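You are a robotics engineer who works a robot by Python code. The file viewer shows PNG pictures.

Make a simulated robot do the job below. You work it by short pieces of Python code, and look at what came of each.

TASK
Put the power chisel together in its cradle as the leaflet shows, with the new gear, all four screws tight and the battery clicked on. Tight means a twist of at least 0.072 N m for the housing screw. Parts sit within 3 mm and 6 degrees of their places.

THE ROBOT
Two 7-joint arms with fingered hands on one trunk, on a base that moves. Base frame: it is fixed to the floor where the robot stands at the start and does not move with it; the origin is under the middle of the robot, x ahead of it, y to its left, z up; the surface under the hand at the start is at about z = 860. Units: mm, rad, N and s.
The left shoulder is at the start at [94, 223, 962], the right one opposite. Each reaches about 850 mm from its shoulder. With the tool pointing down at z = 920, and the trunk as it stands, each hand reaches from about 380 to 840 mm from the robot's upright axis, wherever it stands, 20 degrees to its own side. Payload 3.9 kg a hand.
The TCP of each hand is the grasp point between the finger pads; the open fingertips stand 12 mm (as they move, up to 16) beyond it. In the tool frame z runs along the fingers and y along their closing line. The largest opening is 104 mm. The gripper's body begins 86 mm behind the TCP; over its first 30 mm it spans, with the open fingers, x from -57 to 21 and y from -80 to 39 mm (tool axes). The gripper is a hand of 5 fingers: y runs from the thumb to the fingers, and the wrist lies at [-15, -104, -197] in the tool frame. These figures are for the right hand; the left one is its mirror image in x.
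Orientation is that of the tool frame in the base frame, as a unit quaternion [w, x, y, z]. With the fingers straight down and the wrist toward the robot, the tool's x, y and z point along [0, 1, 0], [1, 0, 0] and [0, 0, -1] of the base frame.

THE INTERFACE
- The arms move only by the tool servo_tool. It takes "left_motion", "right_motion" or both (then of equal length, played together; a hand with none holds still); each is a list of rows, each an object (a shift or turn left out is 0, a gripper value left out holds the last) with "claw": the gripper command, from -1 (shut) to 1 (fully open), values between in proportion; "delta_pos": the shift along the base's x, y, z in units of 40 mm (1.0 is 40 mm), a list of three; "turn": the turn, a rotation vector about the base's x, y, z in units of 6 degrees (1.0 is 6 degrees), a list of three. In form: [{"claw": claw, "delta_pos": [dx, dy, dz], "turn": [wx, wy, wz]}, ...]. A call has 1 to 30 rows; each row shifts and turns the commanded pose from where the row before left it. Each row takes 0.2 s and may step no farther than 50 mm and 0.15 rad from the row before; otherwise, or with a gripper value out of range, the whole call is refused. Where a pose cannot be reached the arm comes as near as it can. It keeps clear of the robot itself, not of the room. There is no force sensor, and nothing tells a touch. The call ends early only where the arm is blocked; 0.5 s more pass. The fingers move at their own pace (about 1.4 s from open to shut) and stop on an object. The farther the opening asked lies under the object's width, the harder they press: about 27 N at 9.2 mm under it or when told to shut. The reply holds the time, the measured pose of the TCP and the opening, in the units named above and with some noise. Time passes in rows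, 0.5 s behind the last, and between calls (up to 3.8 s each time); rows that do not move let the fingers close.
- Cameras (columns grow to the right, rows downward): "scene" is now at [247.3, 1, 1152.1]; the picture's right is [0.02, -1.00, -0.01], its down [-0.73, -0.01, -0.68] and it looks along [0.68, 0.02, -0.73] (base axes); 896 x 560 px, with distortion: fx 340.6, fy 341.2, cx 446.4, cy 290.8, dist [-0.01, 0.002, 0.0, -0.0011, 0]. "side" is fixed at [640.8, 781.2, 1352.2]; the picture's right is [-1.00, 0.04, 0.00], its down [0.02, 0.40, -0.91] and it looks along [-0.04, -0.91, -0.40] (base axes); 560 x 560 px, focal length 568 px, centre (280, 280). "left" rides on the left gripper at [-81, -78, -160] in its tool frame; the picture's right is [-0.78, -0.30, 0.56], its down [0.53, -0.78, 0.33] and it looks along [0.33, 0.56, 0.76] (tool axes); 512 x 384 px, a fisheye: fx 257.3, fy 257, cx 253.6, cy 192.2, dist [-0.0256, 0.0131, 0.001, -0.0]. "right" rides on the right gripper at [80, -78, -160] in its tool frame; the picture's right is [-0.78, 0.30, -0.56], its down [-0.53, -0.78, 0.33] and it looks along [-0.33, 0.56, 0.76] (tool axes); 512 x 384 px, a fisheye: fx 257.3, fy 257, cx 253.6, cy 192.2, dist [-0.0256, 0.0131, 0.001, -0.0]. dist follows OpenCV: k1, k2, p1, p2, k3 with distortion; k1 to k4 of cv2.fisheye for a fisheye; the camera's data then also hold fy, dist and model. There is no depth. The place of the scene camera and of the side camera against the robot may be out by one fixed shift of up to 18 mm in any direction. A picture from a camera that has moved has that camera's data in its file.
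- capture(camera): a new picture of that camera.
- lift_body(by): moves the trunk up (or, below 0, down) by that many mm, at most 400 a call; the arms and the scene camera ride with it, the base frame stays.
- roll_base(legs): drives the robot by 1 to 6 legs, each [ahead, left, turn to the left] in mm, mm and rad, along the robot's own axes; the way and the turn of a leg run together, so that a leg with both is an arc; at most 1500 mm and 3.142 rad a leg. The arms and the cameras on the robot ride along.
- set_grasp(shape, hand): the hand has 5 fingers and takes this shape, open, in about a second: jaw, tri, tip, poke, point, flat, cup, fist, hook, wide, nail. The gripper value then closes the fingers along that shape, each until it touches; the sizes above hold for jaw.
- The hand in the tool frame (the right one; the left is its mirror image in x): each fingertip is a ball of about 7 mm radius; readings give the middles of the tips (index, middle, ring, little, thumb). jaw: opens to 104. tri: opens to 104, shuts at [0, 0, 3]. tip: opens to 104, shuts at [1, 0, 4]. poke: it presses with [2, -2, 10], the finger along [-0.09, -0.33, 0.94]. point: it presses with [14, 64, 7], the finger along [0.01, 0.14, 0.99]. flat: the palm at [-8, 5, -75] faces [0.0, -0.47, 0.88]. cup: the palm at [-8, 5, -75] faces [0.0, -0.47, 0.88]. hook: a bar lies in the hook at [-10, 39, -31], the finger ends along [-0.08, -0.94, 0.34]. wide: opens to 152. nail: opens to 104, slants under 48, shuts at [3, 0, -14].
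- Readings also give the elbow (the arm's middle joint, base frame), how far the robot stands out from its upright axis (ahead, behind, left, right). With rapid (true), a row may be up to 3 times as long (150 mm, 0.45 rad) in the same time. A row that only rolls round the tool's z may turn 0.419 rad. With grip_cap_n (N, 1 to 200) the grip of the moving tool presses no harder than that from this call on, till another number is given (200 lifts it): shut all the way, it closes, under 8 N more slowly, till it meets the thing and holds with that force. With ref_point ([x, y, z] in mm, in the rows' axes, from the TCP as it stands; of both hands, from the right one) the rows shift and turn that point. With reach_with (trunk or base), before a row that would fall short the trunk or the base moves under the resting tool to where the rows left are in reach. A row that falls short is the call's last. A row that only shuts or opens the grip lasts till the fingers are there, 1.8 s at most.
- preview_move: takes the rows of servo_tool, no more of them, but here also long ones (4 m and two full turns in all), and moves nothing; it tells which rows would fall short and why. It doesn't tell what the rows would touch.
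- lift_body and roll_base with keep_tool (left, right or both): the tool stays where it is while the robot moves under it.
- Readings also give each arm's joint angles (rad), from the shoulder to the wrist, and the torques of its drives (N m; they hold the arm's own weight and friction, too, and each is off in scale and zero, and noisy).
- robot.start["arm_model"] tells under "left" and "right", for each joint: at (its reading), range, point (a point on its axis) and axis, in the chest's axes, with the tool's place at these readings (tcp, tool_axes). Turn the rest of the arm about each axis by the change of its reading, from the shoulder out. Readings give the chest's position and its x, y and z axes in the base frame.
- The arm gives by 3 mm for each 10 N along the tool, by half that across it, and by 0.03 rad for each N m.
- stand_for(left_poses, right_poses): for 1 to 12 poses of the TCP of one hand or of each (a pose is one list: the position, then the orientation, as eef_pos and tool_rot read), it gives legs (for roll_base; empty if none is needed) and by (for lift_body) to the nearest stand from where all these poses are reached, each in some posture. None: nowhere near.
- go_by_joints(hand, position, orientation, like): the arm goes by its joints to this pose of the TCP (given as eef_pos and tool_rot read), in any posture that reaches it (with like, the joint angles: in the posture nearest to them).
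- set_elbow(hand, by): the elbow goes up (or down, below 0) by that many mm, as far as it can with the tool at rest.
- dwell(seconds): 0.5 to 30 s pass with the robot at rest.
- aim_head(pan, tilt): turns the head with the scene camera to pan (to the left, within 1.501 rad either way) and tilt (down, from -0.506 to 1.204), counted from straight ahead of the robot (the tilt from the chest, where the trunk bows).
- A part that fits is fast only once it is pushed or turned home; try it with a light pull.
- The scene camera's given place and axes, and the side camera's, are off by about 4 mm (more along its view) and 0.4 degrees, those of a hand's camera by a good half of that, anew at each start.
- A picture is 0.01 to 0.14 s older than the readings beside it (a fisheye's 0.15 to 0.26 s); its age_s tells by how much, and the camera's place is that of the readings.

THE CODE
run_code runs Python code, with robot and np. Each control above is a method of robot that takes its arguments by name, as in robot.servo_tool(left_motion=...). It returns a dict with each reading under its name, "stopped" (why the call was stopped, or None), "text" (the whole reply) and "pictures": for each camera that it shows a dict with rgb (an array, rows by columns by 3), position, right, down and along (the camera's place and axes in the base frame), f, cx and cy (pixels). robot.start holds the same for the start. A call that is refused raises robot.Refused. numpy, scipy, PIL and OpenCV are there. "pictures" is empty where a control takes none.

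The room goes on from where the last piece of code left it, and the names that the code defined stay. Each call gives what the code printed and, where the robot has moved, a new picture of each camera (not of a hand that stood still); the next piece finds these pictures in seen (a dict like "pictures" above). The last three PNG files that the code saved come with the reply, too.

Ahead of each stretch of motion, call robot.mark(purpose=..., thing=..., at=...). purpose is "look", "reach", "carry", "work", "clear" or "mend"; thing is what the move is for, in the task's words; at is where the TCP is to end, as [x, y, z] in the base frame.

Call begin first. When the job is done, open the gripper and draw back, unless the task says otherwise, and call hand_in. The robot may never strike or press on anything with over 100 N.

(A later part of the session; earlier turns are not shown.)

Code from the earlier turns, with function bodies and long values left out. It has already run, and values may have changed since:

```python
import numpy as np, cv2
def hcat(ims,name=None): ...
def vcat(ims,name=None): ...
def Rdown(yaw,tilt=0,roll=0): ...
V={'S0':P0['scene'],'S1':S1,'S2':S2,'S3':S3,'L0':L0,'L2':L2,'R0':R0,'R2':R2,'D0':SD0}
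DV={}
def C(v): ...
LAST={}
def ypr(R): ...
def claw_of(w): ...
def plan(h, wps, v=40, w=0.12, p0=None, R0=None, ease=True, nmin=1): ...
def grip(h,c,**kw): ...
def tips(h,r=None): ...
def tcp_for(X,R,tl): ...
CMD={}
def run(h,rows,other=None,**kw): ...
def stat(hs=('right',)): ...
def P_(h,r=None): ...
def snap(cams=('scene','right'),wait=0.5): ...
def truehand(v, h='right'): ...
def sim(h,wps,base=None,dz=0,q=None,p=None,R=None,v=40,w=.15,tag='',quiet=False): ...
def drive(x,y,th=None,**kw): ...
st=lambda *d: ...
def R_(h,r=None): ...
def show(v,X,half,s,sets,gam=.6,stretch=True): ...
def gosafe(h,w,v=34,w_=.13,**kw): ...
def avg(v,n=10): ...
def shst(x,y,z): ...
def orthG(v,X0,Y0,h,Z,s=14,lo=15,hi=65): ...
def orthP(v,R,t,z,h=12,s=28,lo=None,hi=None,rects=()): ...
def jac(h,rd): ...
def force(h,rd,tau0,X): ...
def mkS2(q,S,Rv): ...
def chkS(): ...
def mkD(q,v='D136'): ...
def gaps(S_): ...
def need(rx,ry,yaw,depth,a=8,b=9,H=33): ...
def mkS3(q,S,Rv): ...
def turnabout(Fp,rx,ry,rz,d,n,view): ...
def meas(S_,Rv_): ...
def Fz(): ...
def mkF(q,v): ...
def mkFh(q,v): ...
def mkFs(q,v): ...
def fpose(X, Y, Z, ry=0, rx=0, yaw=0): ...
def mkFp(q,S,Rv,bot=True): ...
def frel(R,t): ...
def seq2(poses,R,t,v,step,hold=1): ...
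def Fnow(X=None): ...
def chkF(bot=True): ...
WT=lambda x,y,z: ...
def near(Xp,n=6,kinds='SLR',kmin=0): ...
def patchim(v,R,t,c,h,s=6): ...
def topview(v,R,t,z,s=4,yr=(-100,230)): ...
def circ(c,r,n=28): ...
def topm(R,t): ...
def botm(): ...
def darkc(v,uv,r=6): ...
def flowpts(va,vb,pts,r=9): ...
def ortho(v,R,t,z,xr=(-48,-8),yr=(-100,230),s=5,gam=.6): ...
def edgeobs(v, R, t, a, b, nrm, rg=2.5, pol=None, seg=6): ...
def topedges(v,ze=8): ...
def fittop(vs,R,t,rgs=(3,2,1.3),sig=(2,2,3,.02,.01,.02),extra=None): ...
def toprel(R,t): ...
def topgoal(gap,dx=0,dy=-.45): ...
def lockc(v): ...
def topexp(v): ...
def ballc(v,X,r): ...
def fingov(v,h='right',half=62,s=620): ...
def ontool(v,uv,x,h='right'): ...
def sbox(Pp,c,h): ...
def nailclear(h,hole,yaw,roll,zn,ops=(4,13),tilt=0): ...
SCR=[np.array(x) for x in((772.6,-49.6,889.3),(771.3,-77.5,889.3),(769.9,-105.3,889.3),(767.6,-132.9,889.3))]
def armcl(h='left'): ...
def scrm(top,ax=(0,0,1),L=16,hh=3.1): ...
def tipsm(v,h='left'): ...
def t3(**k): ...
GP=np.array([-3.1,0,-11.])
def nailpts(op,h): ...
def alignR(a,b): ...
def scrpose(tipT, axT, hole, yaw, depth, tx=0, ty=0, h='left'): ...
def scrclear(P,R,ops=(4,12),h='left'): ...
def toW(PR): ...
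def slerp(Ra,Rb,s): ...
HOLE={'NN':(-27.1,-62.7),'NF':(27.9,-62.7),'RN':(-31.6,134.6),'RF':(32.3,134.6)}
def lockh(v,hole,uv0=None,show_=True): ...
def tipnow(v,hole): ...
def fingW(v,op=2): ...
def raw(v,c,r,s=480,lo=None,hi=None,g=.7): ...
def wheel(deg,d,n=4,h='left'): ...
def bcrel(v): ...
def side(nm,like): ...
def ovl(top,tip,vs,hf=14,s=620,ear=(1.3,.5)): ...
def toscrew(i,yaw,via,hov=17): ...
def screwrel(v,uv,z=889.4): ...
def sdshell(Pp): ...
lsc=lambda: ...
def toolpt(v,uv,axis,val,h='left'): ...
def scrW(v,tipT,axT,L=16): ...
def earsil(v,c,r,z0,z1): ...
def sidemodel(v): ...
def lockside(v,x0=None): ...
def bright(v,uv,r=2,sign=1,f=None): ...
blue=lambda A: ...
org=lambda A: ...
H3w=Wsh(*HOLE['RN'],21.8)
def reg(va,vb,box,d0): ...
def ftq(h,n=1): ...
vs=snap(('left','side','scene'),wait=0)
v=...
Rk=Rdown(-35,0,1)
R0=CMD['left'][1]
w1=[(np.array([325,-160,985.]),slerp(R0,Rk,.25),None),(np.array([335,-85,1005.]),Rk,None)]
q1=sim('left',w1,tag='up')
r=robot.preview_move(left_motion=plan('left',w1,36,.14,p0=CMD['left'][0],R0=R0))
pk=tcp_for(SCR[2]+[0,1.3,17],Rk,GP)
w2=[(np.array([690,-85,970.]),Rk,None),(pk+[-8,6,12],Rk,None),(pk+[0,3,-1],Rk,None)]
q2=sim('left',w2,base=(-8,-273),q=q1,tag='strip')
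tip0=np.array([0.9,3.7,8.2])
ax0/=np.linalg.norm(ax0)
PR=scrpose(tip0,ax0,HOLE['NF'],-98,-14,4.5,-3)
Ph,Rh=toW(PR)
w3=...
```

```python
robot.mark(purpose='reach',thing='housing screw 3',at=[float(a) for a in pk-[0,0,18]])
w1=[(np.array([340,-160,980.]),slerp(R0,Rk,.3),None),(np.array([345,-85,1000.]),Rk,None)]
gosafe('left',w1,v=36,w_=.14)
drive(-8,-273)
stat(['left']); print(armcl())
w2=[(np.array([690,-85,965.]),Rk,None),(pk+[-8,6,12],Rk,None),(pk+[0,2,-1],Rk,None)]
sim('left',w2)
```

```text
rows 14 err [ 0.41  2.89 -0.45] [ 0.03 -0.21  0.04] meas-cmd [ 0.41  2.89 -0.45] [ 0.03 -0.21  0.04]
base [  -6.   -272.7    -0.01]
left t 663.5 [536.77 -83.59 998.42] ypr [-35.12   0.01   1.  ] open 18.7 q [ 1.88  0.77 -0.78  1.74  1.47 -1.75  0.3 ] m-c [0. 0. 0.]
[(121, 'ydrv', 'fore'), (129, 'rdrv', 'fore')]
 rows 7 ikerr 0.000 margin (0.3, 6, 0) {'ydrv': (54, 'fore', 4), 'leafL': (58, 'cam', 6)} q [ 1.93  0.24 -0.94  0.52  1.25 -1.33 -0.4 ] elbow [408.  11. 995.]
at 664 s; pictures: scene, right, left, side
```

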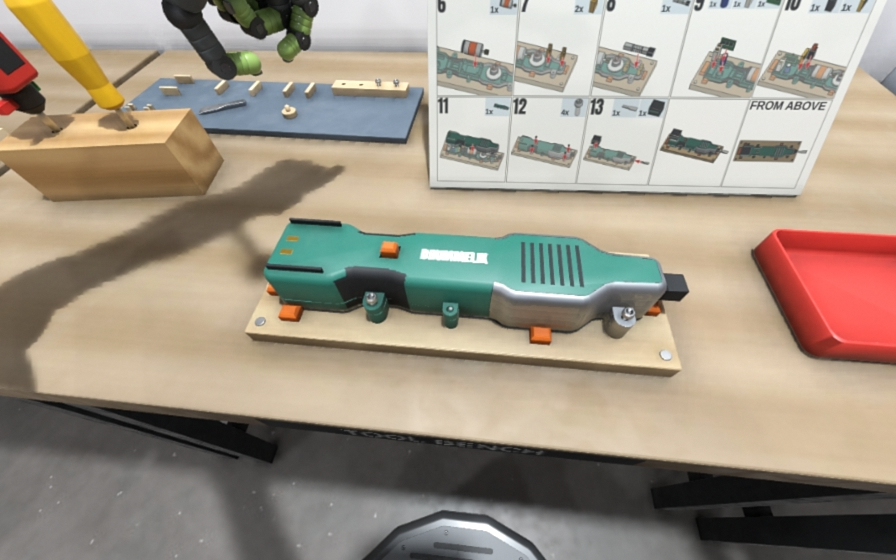

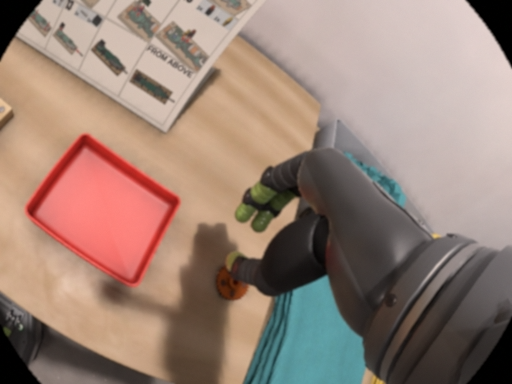

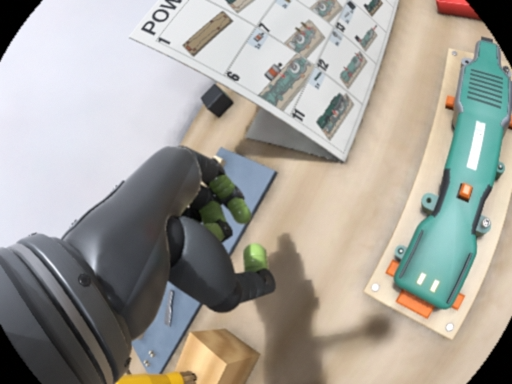

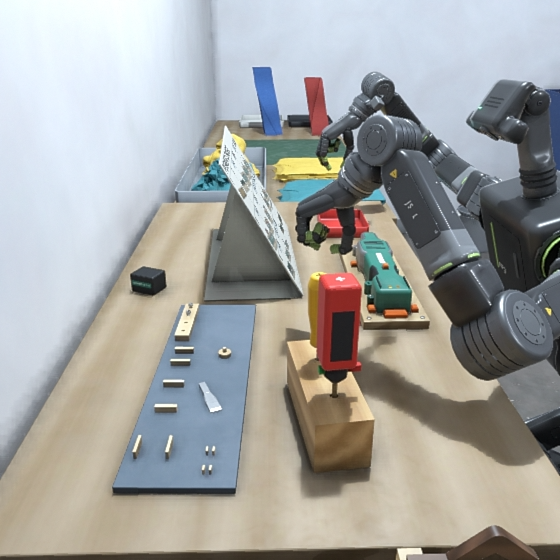

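```python
vs=snap(('scene','left','side'),wait=0)
for v in vs: avg(v,5)
gosafe('left',w2,v=36)
vs=snap(('left','scene','side'))
for v in vs: avg(v,5)
stat(['left']); print(armcl())
v=vs[0]
hcat([show(v,SCR[2],30,600,[((255,0,0),scrm(SCR[2]+[0,1.3,0])+scrm(SCR[3]+[0,1.3,0]))],gam=.7),show(vs[1],SCR[2],40,600,[((255,0,0),scrm(SCR[2]+[0,1.3,0]))],gam=.8)]).save('a.png')
```

```text
views ['S222', 'L222', 'D222']
rows 9 err [ 1.03  0.93 -0.46] [ 0.07 -0.07 -0.2 ] meas-cmd [ 1.03  0.93 -0.46] [ 0.07 -0.07 -0.2 ]
views ['L223', 'S223', 'D223']
left t 666.3 [772.93 -98.59 893.86] ypr [-35.18  -0.07   1.16] open 18.7 q [ 1.92  0.26 -0.9   0.55  1.22 -1.34 -0.4 ] m-c [ 1.14  0.71 -0.5 ]
[(72, 'ydrv', 'fore'), (88, 'block', 'fore')]
at 666 s; pictures: scene, left, side, a.png
```

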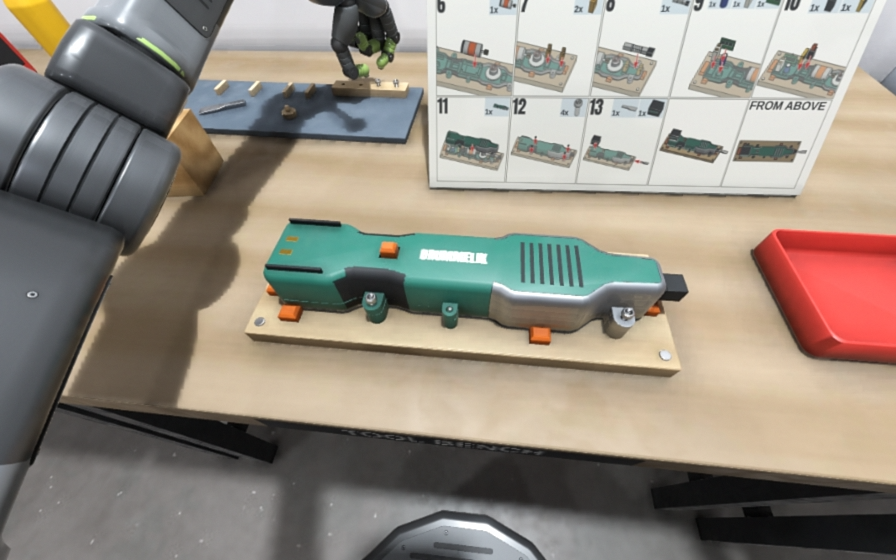

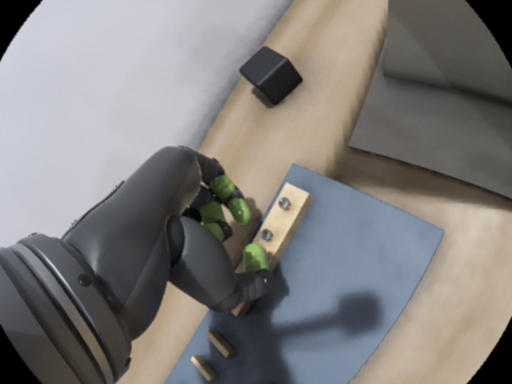

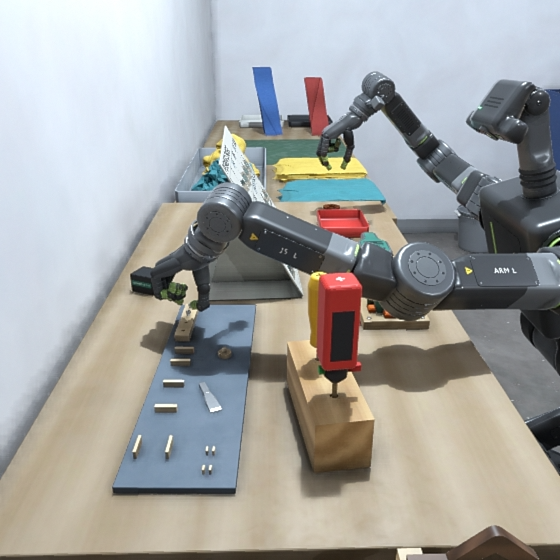

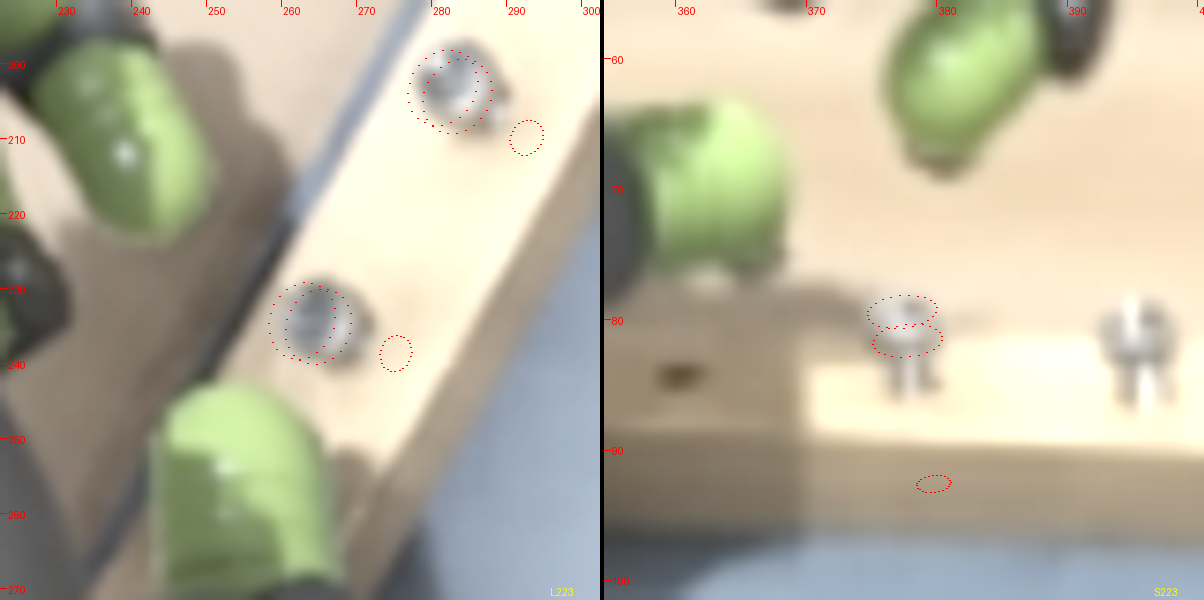

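```python
for k in V:
    if k[0]=='L' and k[1:].isdigit() and 186<=int(k[1:])<=223:
        rd=V[k].get('rd',{}); print(k,V[k]['left_P'].round(1),np.round(ypr(V[k]['left_R']),1),[ (a,b) for a,b in rd.items() if 'left' in a and 'open' in a],[b for a,b in rd.items() if 'time' in a])
```

```text
L186 [ 429.7 -220.1  993.2] [-8.  -0.1 -0.1] [('left_opening', 95.4)] [569.5]
L187 [678.2 -47.6 967.3] [-35.   -0.    9.9] [('left_opening', 25.7)] [583.1]
L188 [777.3 -50.8 907.4] [-39.8   0.1  14.9] [('left_opening', 18.0)] [585.3]
L189 [774.4 -43.3 877.6] [-39.9   0.2  15. ] [('left_opening', 18.5)] [587.5]
L190 [775.3 -45.6 877.2] [-39.8   0.1  14.9] [('left_opening', 4.0)] [589.6]
L191 [774.9 -41.6 883.4] [-39.7   0.2  15. ] [('left_opening', 3.9)] [591.2]
L192 [775.3 -45.3 909.8] [-39.7   0.1  15. ] [('left_opening', 3.6)] [593.2]
L193 [ 373.5 -382.3  934.6] [-94.8  26.    5.4] [('left_opening', 1.6)] [598.0]
L194 [ 373.5 -381.1  913.2] [-85.8  14.6   8.5] [('left_opening', 1.6)] [600.1]
L195 [ 374.1 -382.2  908.6] [-85.9  14.5   8.4] [('left_opening', 2.4)] [601.5]
L196 [ 375.5 -378.8  910.5] [-85.8  14.8   8.9] [('left_opening', 0.9)] [603.0]
L197 [ 374.4 -381.1  906.4] [-85.8  14.7   9. ] [('left_opening', 0.9)] [604.8]
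L198 [ 375.7 -381.4  905.5] [-85.7  14.5   9.1] [('left_opening', 0.0)] [606.1]
L199 [ 377.2 -380.7  906.1] [-83.4  13.5  18.8] [('left_opening', 0.0)] [607.5]
L200 [ 381.8 -380.   907.3] [-83.5  13.5  18.8] [('left_opening', 0.0)] [608.6]
L201 [ 384.8 -377.7  906.8] [-83.4  13.7  19. ] [('left_opening', 0.0)] [609.8]
L202 [ 385.6 -375.3  916.6] [-83.4  13.6  18.9] [('left_opening', 0.0)] [611.8]
L203 [772.9 -74.8 895.3] [-35.1   0.1   1. ] [('left_opening', 18.0)] [616.1]
L204 [772.5 -73.2 875.8] [-35.1  -0.    1. ] [('left_opening', 18.0)] [618.1]
L205 [772.7 -74.9 907.3] [-35.1  -0.1   1. ] [('left_opening', 2.9)] [621.0]
L206 [ 432.9 -383.4  926.1] [-101.7   18.8  -12.8] [('left_opening', 2.1)] [625.6]
L207 [ 431.3 -380.2  912.3] [-101.8   18.8  -13. ] [('left_opening', 0.1)] [627.7]
L208 [ 463.7 -391.   925.9] [-92.    0.1 -20. ] [('left_opening', 0.1)] [629.7]
L209 [ 452.  -383.7  889.8] [-124.    -0.2   -0.2] [('left_opening', 18.1)] [632.4]
L210 [ 451.  -382.5  874.1] [-123.9    0.1   -0.1] [('left_opening', 19.0)] [633.7]
L211 [ 453.3 -382.6  874.8] [-123.8   -0.     0.1] [('left_opening', 0.0)] [635.1]
L212 [ 453.  -382.5  886.4] [-124.     0.1    0. ] [('left_opening', 0.0)] [635.9]
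L213 [ 382.7 -186.6  956.4] [-91.   -0.1  12. ] [('left_opening', 0.0)] [638.6]
L214 [ 379.4 -186.3  933.4] [-91.1   0.2  82. ] [('left_opening', 0.0)] [646.6]
L215 [ 383.6 -186.9  927.8] [-91.3  -7.   82. ] [('left_opening', 0.0)] [648.4]
L216 [ 384.  -184.2  914.3] [-91.2  -7.   82. ] [('left_opening', 0.0)] [649.9]
L217 [ 385.6 -185.4  910.8] [-91.3  -7.   82. ] [('left_opening', 0.0)] [650.9]
L218 [ 382.5 -185.6  908.3] [-91.2  -7.   82. ] [('left_opening', 0.0)] [652.5]
L219 [ 384.7 -186.3  907.8] [-91.4  -6.9  82. ] [('left_opening', 0.0)] [653.6]
L220 [ 383.  -184.6  908. ] [-91.3  -6.9  82.1] [('left_opening', 5.2)] [656.1]
L221 [ 344.5 -186.2  933. ] [-91.2  -7.   82. ] [('left_opening', 18.7)] [658.0]
L222 [536.8 -83.6 998.4] [-35.1   0.    1. ] [('left_opening', 18.7)] [663.5]
L223 [772.9 -98.6 893.9] [-35.2  -0.1   1.2] [('left_opening', 18.7)] [666.3]
at 666 s; pictures: none, as the robot has not moved
```

```python
names=['L189','L190','L192','L193','L203','L204','L205','L206','L223']
ims=[raw(v,(252,232),24,400,lo=20,hi=255,g=.7) for v in names]
vcat([hcat(ims[:3]),hcat(ims[3:6]),hcat(ims[6:])]).save('a.png')
for op in (18,8,4,2):
    Pp,Rr,nm=nailpts(op,'left'); print(op,[(n,p.round(1),r) for n,p,r in zip(nm,Pp,Rr) if p[2]>-18][:10])
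```

```text
18 [('i0.0', array([ -3.5,  14.7, -13.5]), np.float64(6.7)), ('i0.2', array([ -3.7,  17.4, -14.3]), np.float64(6.666666666666667)), ('i0.3', array([ -3.8,  20.1, -15.2]), np.float64(6.633333333333335)), ('i0.5', array([ -4. ,  22.8, -16. ]), np.float64(6.6)), ('i0.7', array([ -4.2,  25.6, -16.8]), np.float64(6.566666666666666)), ('i0.8', array([ -4.3,  28.3, -17.7]), np.float64(6.533333333333333)), ('t0.0', array([ -2.9, -18.2, -14.7]), np.float64(7.3)), ('t0.2', array([ -2.9, -21.9, -15.9]), np.float64(7.666666666666666)), ('t0.3', array([ -2.9, -25.6, -17.1]), np.float64(8.033333333333333)), ('N0.0', array([-3.5, 11. , -5. ]), np.float64(2.5))]
8 [('i0.0', array([ -3.5,   9.7, -13.5]), np.float64(6.7)), ('i0.2', array([ -3.7,  12.4, -14.3]), np.float64(6.666666666666667)), ('i0.3', array([ -3.8,  15.1, -15.2]), np.float64(6.633333333333335)), ('i0.5', array([ -4. ,  17.8, -16. ]), np.float64(6.6)), ('i0.7', array([ -4.2,  20.6, -16.8]), np.float64(6.566666666666666)), ('i0.8', array([ -4.3,  23.3, -17.7]), np.float64(6.533333333333333)), ('t0.0', array([ -2.9, -13.2, -14.7]), np.float64(7.3)), ('t0.2', array([ -2.9, -16.9, -15.9]), np.float64(7.666666666666666)), ('t0.3', array([ -2.9, -20.6, -17.1]), np.float64(8.033333333333333)), ('N0.0', array([-3.5,  6. , -5. ]), np.float64(2.5))]
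4 [('i0.0', array([ -3.5,   7.7, -13.5]), np.float64(6.7)), ('i0.2', array([ -3.7,  10.4, -14.3]), np.float64(6.666666666666667)), ('i0.3', array([ -3.8,  13.1, -15.2]), np.float64(6.633333333333335)), ('i0.5', array([ -4. ,  15.8, -16. ]), np.float64(6.6)), ('i0.7', array([ -4.2,  18.6, -16.8]), np.float64(6.566666666666666)), ('i0.8', array([ -4.3,  21.3, -17.7]), np.float64(6.533333333333333)), ('t0.0', array([ -2.9, -11.2, -14.7]), np.float64(7.3)), ('t0.2', array([ -2.9, -14.9, -15.9]), np.float64(7.666666666666666)), ('t0.3', array([ -2.9, -18.6, -17.1]), np.float64(8.033333333333333)), ('N0.0', array([-3.5,  4. , -5. ]), np.float64(2.5))]
2 [('i0.0', array([ -3.5,   6.7, -13.5]), np.float64(6.7)), ('i0.2', array([ -3.7,   9.4, -14.3]), np.float64(6.666666666666667)), ('i0.3', array([ -3.8,  12.1, -15.2]), np.float64(6.633333333333335)), ('i0.5', array([ -4. ,  14.8, -16. ]), np.float64(6.6)), ('i0.7', array([ -4.2,  17.6, -16.8]), np.float64(6.566666666666666)), ('i0.8', array([ -4.3,  20.3, -17.7]), np.float64(6.533333333333333)), ('t0.0', array([ -2.9, -10.2, -14.7]), np.float64(7.3)), ('t0.2', array([ -2.9, -13.9, -15.9]), np.float64(7.666666666666666)), ('t0.3', array([ -2.9, -17.6, -17.1]), np.float64(8.033333333333333)), ('N0.0', array([-3.5,  3. , -5. ]), np.float64(2.5))]
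at 666 s; pictures: a.png
```

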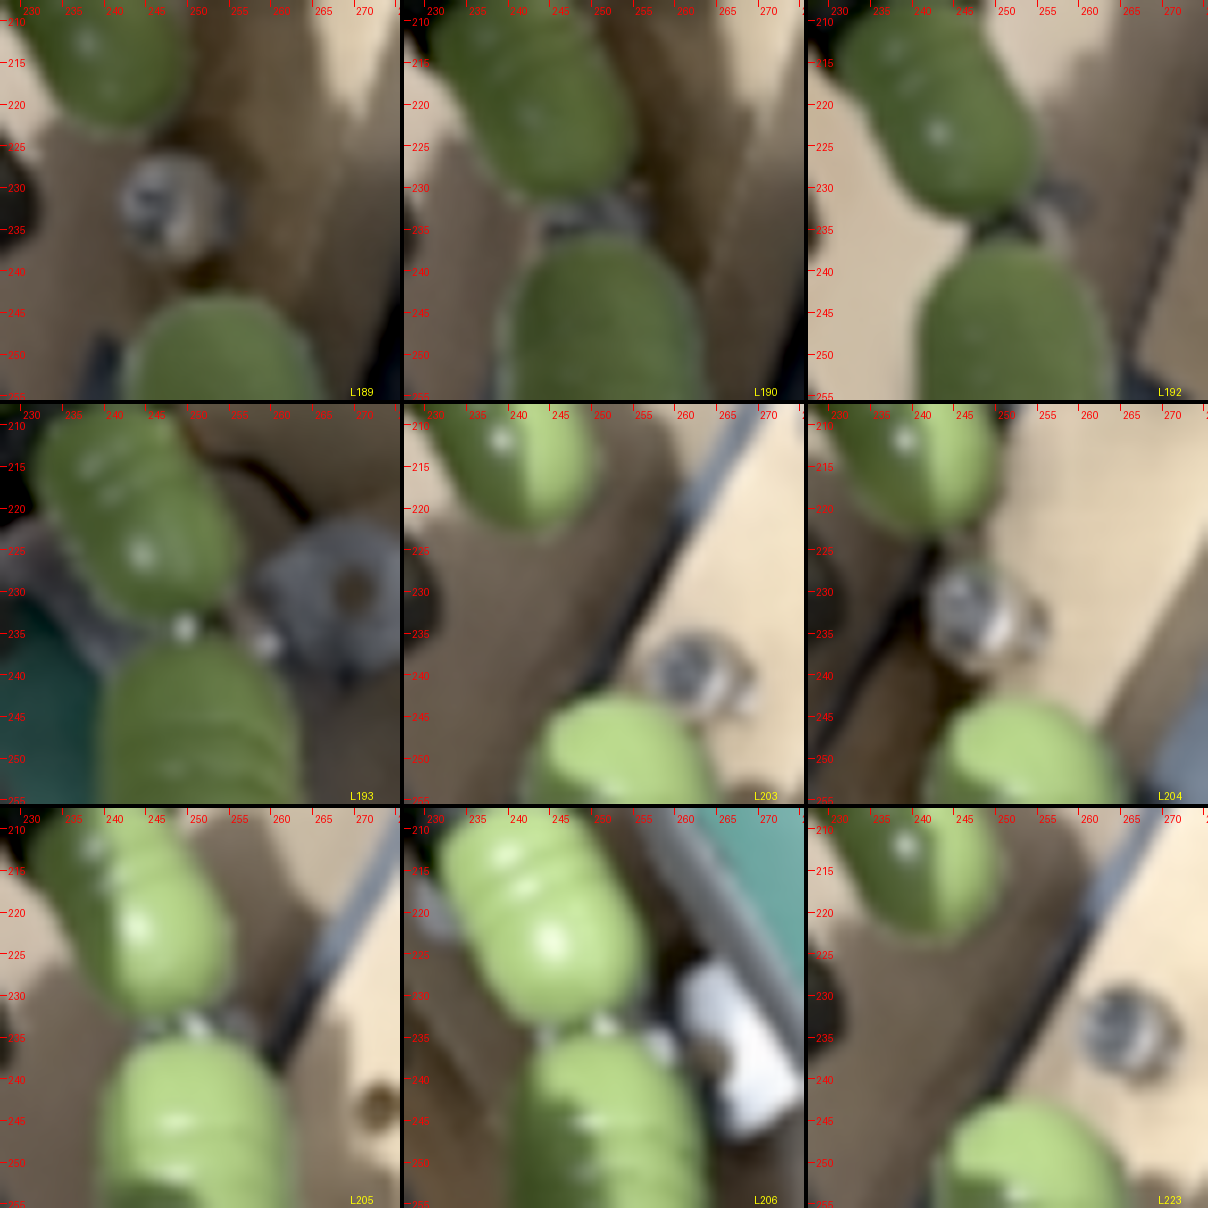

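```python
def tipsof(v):
    rd=V[v]['rd']; k=[a for a in rd if 'left' in a and 'tip' in a][0]; return np.array(rd[k],float)
def ballc(p,X,r):
    d=X-p['position']; d/=np.linalg.norm(d); a=np.cross(d,[0,0,1.]); a/=np.linalg.norm(a); b=np.cross(d,a); th=np.linspace(0,6.28,50); return X+r*(np.outer(np.cos(th),a)+np.outer(np.sin(th),b))
ims=[]
for v in ['L204','L205','L223']:
    DV.pop(v,None); P,R=V[v]['left_P'],V[v]['left_R']; T=tipsof(v); print(v,((T-P)@R)[[0,4]].round(1))
for v in ['L189','L190','L192','L193','L206','L209','L210','L220','L221','L222']:
    P,R=V[v]['left_P'],V[v]['left_R']; T=tipsof(v); print(v,V[v]['rd']['left_opening'],((T-P)@R)[[0,4]].round(1).ravel())
for v in ['L204','L223']:
    P,R=V[v]['left_P'],V[v]['left_R']; T=tipsof(v)
    ims.append(show(v,P+R@np.array([-3,0,-12]),22,600,[((255,0,0),[ballc(C(v),T[0],7),ballc(C(v),T[4],7)]),((0,0,255),[np.array([P+R@np.array([-3.1,y,-11]) for y in np.arange(-6,6,.3)]),np.array([P+R@np.array([x_,-1,-11]) for x_ in np.arange(-8,3,1)])])],gam=.7))
hcat(ims).save('a.png')
```

```text
L204 [[-388.3 -686.8  882.5]
 [-414.6 -666.4  883. ]]
L205 [[-395.1 -682.6  914. ]
 [-409.1 -672.4  914.6]]
L223 [[-371.5 -700.6  899. ]
 [-398.8 -681.9  900. ]]
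L189 18.5 [-668.  -631.4  746.3 -693.2 -611.3  740.5]
L190 4.0 [-671.9 -631.   744.8 -686.1 -617.6  743.8]
L192 3.6 [-682.  -631.   775.2 -694.2 -618.4  772.6]
L193 1.6 [-502.7   94.3  964.6 -499.3  111.6  958.9]
L206 2.1 [-274.8   24.3 1072.5 -272.1   40.6 1067.1]
L209 18.1 [-597.7  -80.5  906.  -578.5  -53.1  907.4]
L210 19.0 [-598.1  -77.2  889.4 -579.1  -49.2  890.7]
L220 5.2 [-938.6 -293.7 -264.5 -941.7 -274.3 -261.4]
L221 18.7 [-955.3 -308.8 -220.8 -960.8 -276.1 -219.8]
L222 18.7 [-246.6 -497.8 1007.7 -274.  -479.2 1008.8]
at 666 s; pictures: a.png
```

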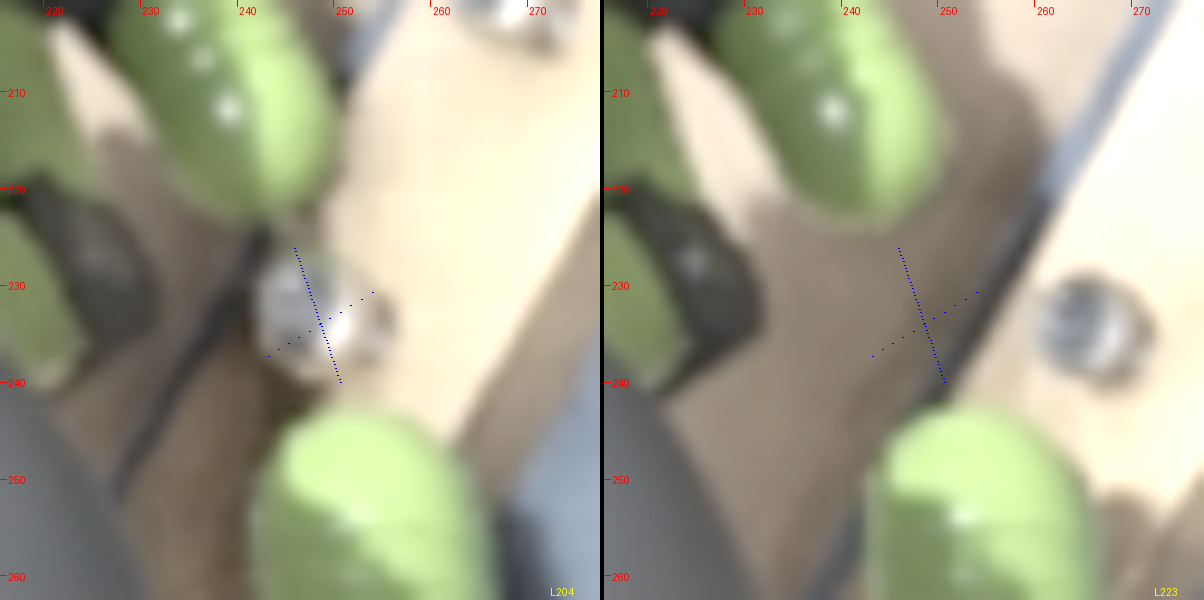

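```python
for v in ['L189','L190','L191','L192','L193','L204','L205','L206','L209','L210','L212','L220','L221','L223']:
    T=tipsof(v); print(v,V[v]['rd']['left_opening'],T[[0,4]].round(1).ravel())
ims=[]
for v in ['L204','L205','L223','L220']:
    P,R=truehand(v,'left'); T=P+tipsof(v)@R.T
    ims.append(show(v,P+R@np.array([-3,0,-12]),22,560,[((255,0,0),[ballc(C(v),T[0],6.7),ballc(C(v),T[4],7.3),T[[0,4]]]),((0,0,255),[np.array([P+R@np.array([-3.1,y,-11]) for y in np.arange(-6,6,.3)]),np.array([P+R@np.array([x_,-1,-11]) for x_ in np.arange(-8,3,1)])])],gam=.7))
vcat([hcat(ims[:2]),hcat(ims[2:])]).save('a.png')
```

```text
L189 18.5 [ -2.4  15.7 -14.   -3.5 -17.  -15. ]
L190 4.0 [ -4.1   7.3 -13.8  -2.8 -12.  -16.6]
L191 3.9 [ -3.6   6.4 -12.7  -2.9 -11.3 -14.6]
L192 3.6 [ -4.6   6.3 -14.   -2.9 -11.3 -14.6]
L193 1.6 [ -4.3   7.6 -12.6  -3.  -10.8 -14.8]
L204 18.0 [ -3.2  16.5 -13.9  -1.7 -16.7 -14.8]
L205 2.9 [ -3.1   6.9 -14.1  -2.8 -10.4 -14.9]
L206 2.1 [ -3.1   6.9 -14.1  -2.8 -10.4 -14.9]
L209 18.1 [ -3.5  16.6 -14.   -3.  -16.8 -15.4]
L210 19.0 [ -3.1  17.  -14.1  -3.  -16.8 -15.4]
L212 0.0 [ -4.1   4.5 -12.8  -3.6  -8.8 -14.9]
L220 5.2 [ -4.    7.7 -14.2  -1.8 -12.  -15.3]
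L221 18.7 [ -2.3  15.7 -13.3  -2.8 -17.4 -14.9]
L223 18.7 [ -2.3  15.7 -13.3  -2.8 -17.4 -14.9]
at 666 s; pictures: a.png
```

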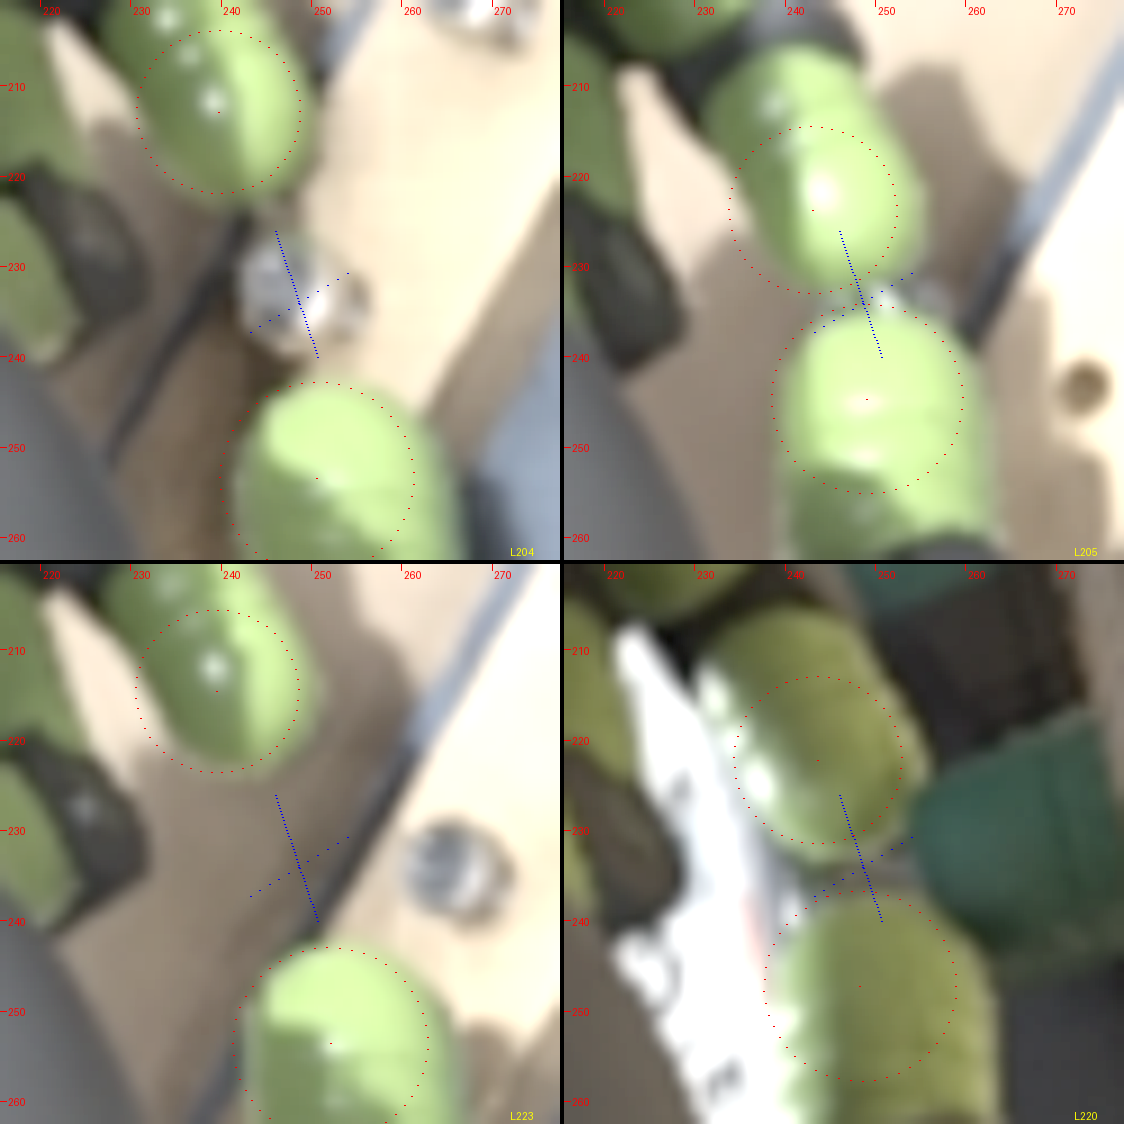

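```python
v='L223'; DV.pop(v,None)
GP2=toolpt(v,(250.3,233.6),2,-11.5); print('GP2',GP2)
X=screwrel(v,(265.2,234.3),887.4)
print('old',screwrel('L203',(261.5,240.5),887.4),screwrel('L204',(247.5,233.3),887.4))
tgt=tcp_for(X,V[v]['left_R'],GP2); d=tgt-V[v]['left_P']; print(tgt,d)
run('left',[st(d[0],d[1],d[2]*.4),st(0,0,d[2]*.4),st(0,0,d[2]*.2)])
vs=snap(('left','scene','side'))
for v in vs: avg(v,5)
stat(['left'])
hcat([raw('L204',(252,232),24,500,lo=20,hi=255,g=.7),raw(vs[0],(252,232),24,500,lo=20,hi=255,g=.7),show(vs[1],SCR[2],30,500,[],gam=.7)]).save('a.png')
```

```text
GP2 [ -4.8  -1.7 -11.5]
screw [ 769.13 -104.77  887.4 ] tool [-7.37  0.44  6.31]
screw [770.4  -75.17 887.4 ] tool [-1.86 -1.8   7.85]
screw [770.44 -75.45 887.4 ] tool [ -2.79  -0.39 -11.67]
old [770.4  -75.17 887.4 ] [770.44 -75.45 887.4 ]
[ 773.43 -101.65  876.  ] [  0.5   -3.05 -17.86]
views ['L224', 'S224', 'D224']
left t 668.1 [772.57 -99.62 876.37] ypr [-35.15  -0.02   1.08] open 18.7 q [ 1.87  0.27 -0.9   0.59  1.21 -1.32 -0.38] m-c [ 0.28  2.74 -0.13]
at 668 s; pictures: scene, left, side, a.png
```

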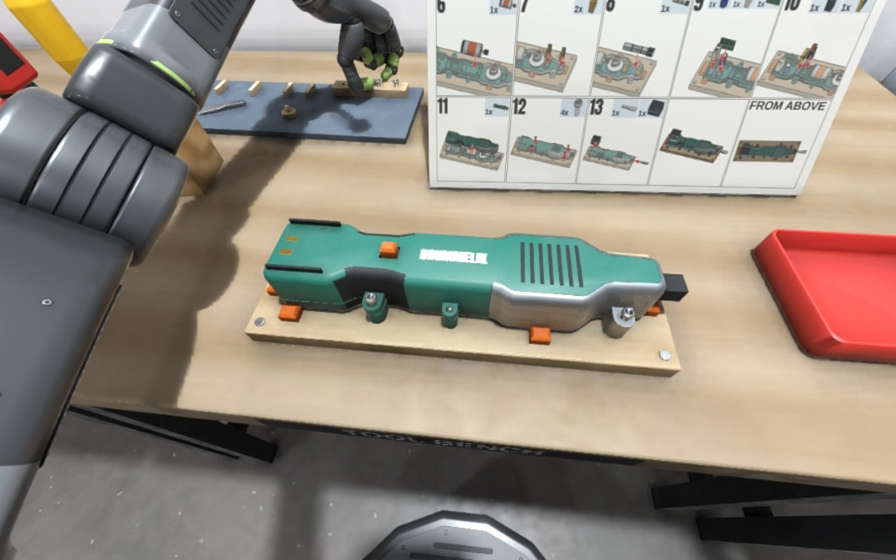

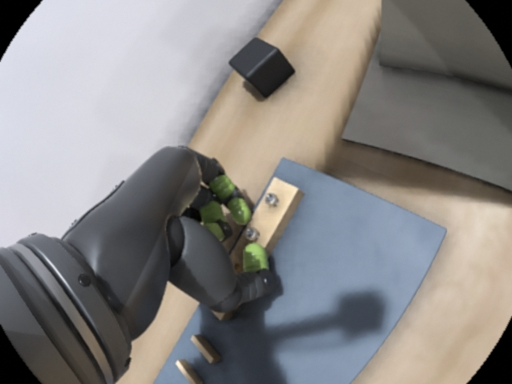

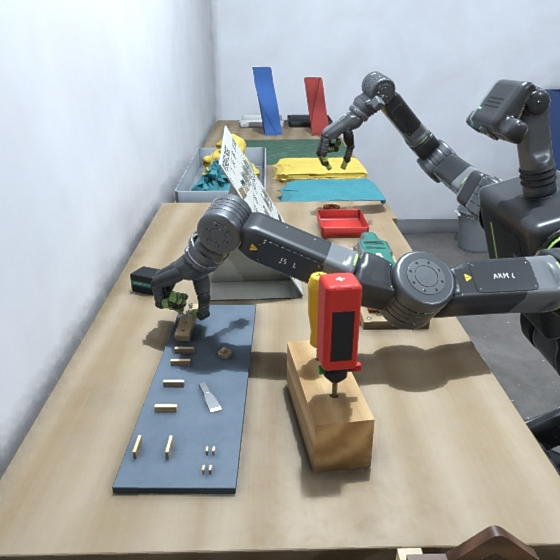

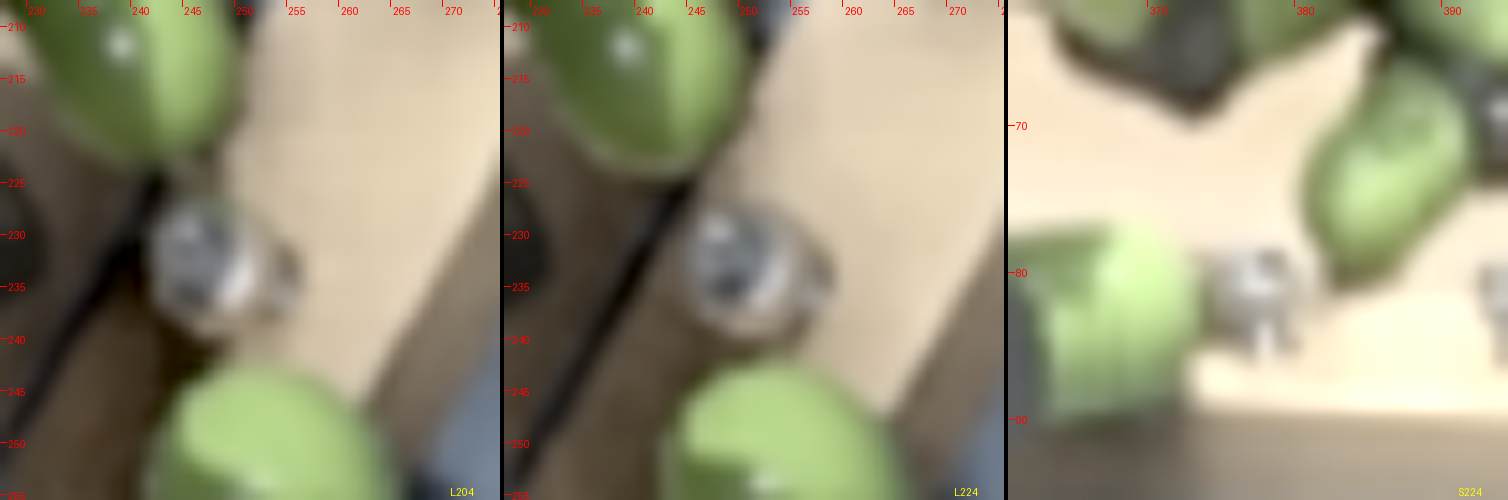

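```python
run('left',[st(0,0,-1.1),{'claw':-1.}],grip_cap_n=1.5)
stat(['left']); print(LAST['text'][:300]); print(LAST['left_fingertips'] if 'left_fingertips' in LAST else [k for k in LAST])
vs=snap(('left','scene'),wait=0)
for v in vs: avg(v,5)
hcat([raw('L190',(252,232),24,500,lo=20,hi=255,g=.7),raw(vs[0],(252,232),24,500,lo=20,hi=255,g=.7),show(vs[1],SCR[2],30,500,[],gam=.7)]).save('a.png')
```

```text
left t 669.5 [ 772.66 -100.86  875.77] ypr [-35.17  -0.1    1.14] open 6.0 q [ 1.87  0.27 -0.9   0.6   1.21 -1.32 -0.38] m-c [0.38 1.49 0.37]
time: 669.5
left_eef_pos: [773.9, -99.4, 875.5]
left_tool_rot: [-0.003, 0.888, 0.46, 0.008]
left_opening: 6.0
left_shape: nail
left_fingertips: [[-4.0, 8.0, -14.1], [7.9, -3.0, -49.0], [25.7, -6.9, -57.0], [35.8, -8.0, -63.3], [-3.2, -12.8, -15.3]]
left_joint angles: [1.871, 0.271, -0.897, 0.599, 1.
[[-4.0, 8.0, -14.1], [7.9, -3.0, -49.0], [25.7, -6.9, -57.0], [35.8, -8.0, -63.3], [-3.2, -12.8, -15.3]]
views ['L225', 'S225']
at 670 s; pictures: scene, left, side, a.png
```

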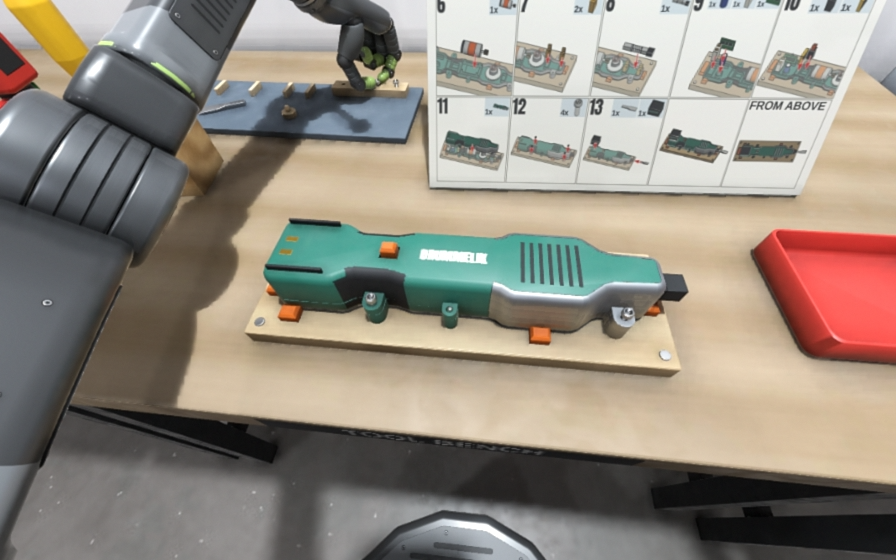

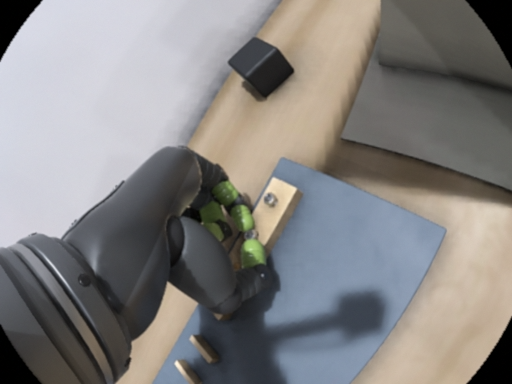

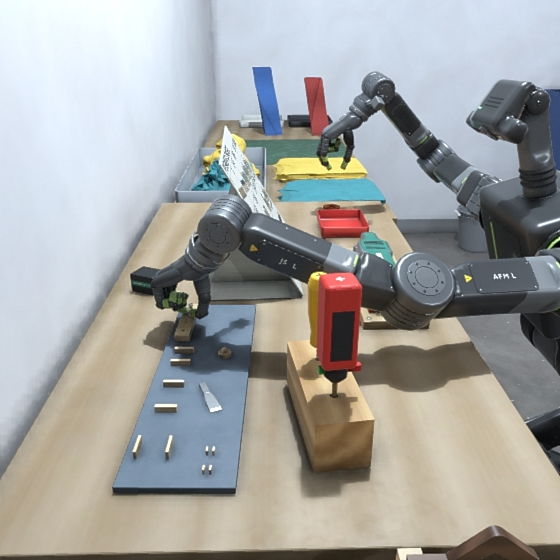

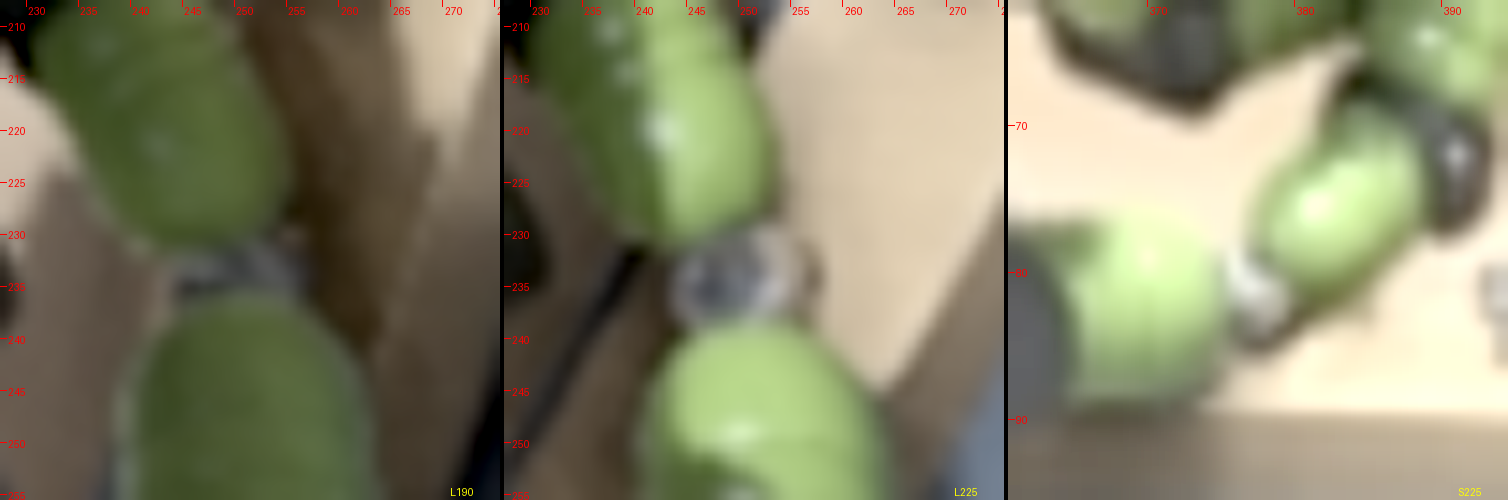

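```python
robot.mark(purpose='carry',thing='housing screw 3',at=[431,-382,905])
run('left',[st(0,-.5,5),st(0,-.5,8),st(0,0,8),st(0,0,8)])
stat(['left']); print(LAST['left_fingertips'])
vs=snap(('left','scene','side'),wait=0)
for v in vs: avg(v,6)
Pc=P_('left')+R_('left')@np.array([-3,0,-3])
hcat([raw(vs[0],(252,232),24,500,lo=20,hi=255,g=.7),show(vs[1],Pc,25,500,[],gam=.8),show(vs[2],Pc,25,500,[],gam=.8)]).save('a.png')
```

```text
left t 670.8 [ 772.39 -102.    904.81] ypr [-35.19  -0.09   1.04] open 5.3 q [ 1.94  0.23 -0.89  0.51  1.21 -1.35 -0.41] m-c [0.1  1.35 0.41]
[[-4.0, 8.0, -14.1], [7.9, -3.0, -49.0], [24.9, -6.7, -58.1], [36.4, -8.1, -63.9], [-3.2, -12.8, -15.3]]
views ['L226', 'S226', 'D226']
at 671 s; pictures: scene, left, side, a.png
```

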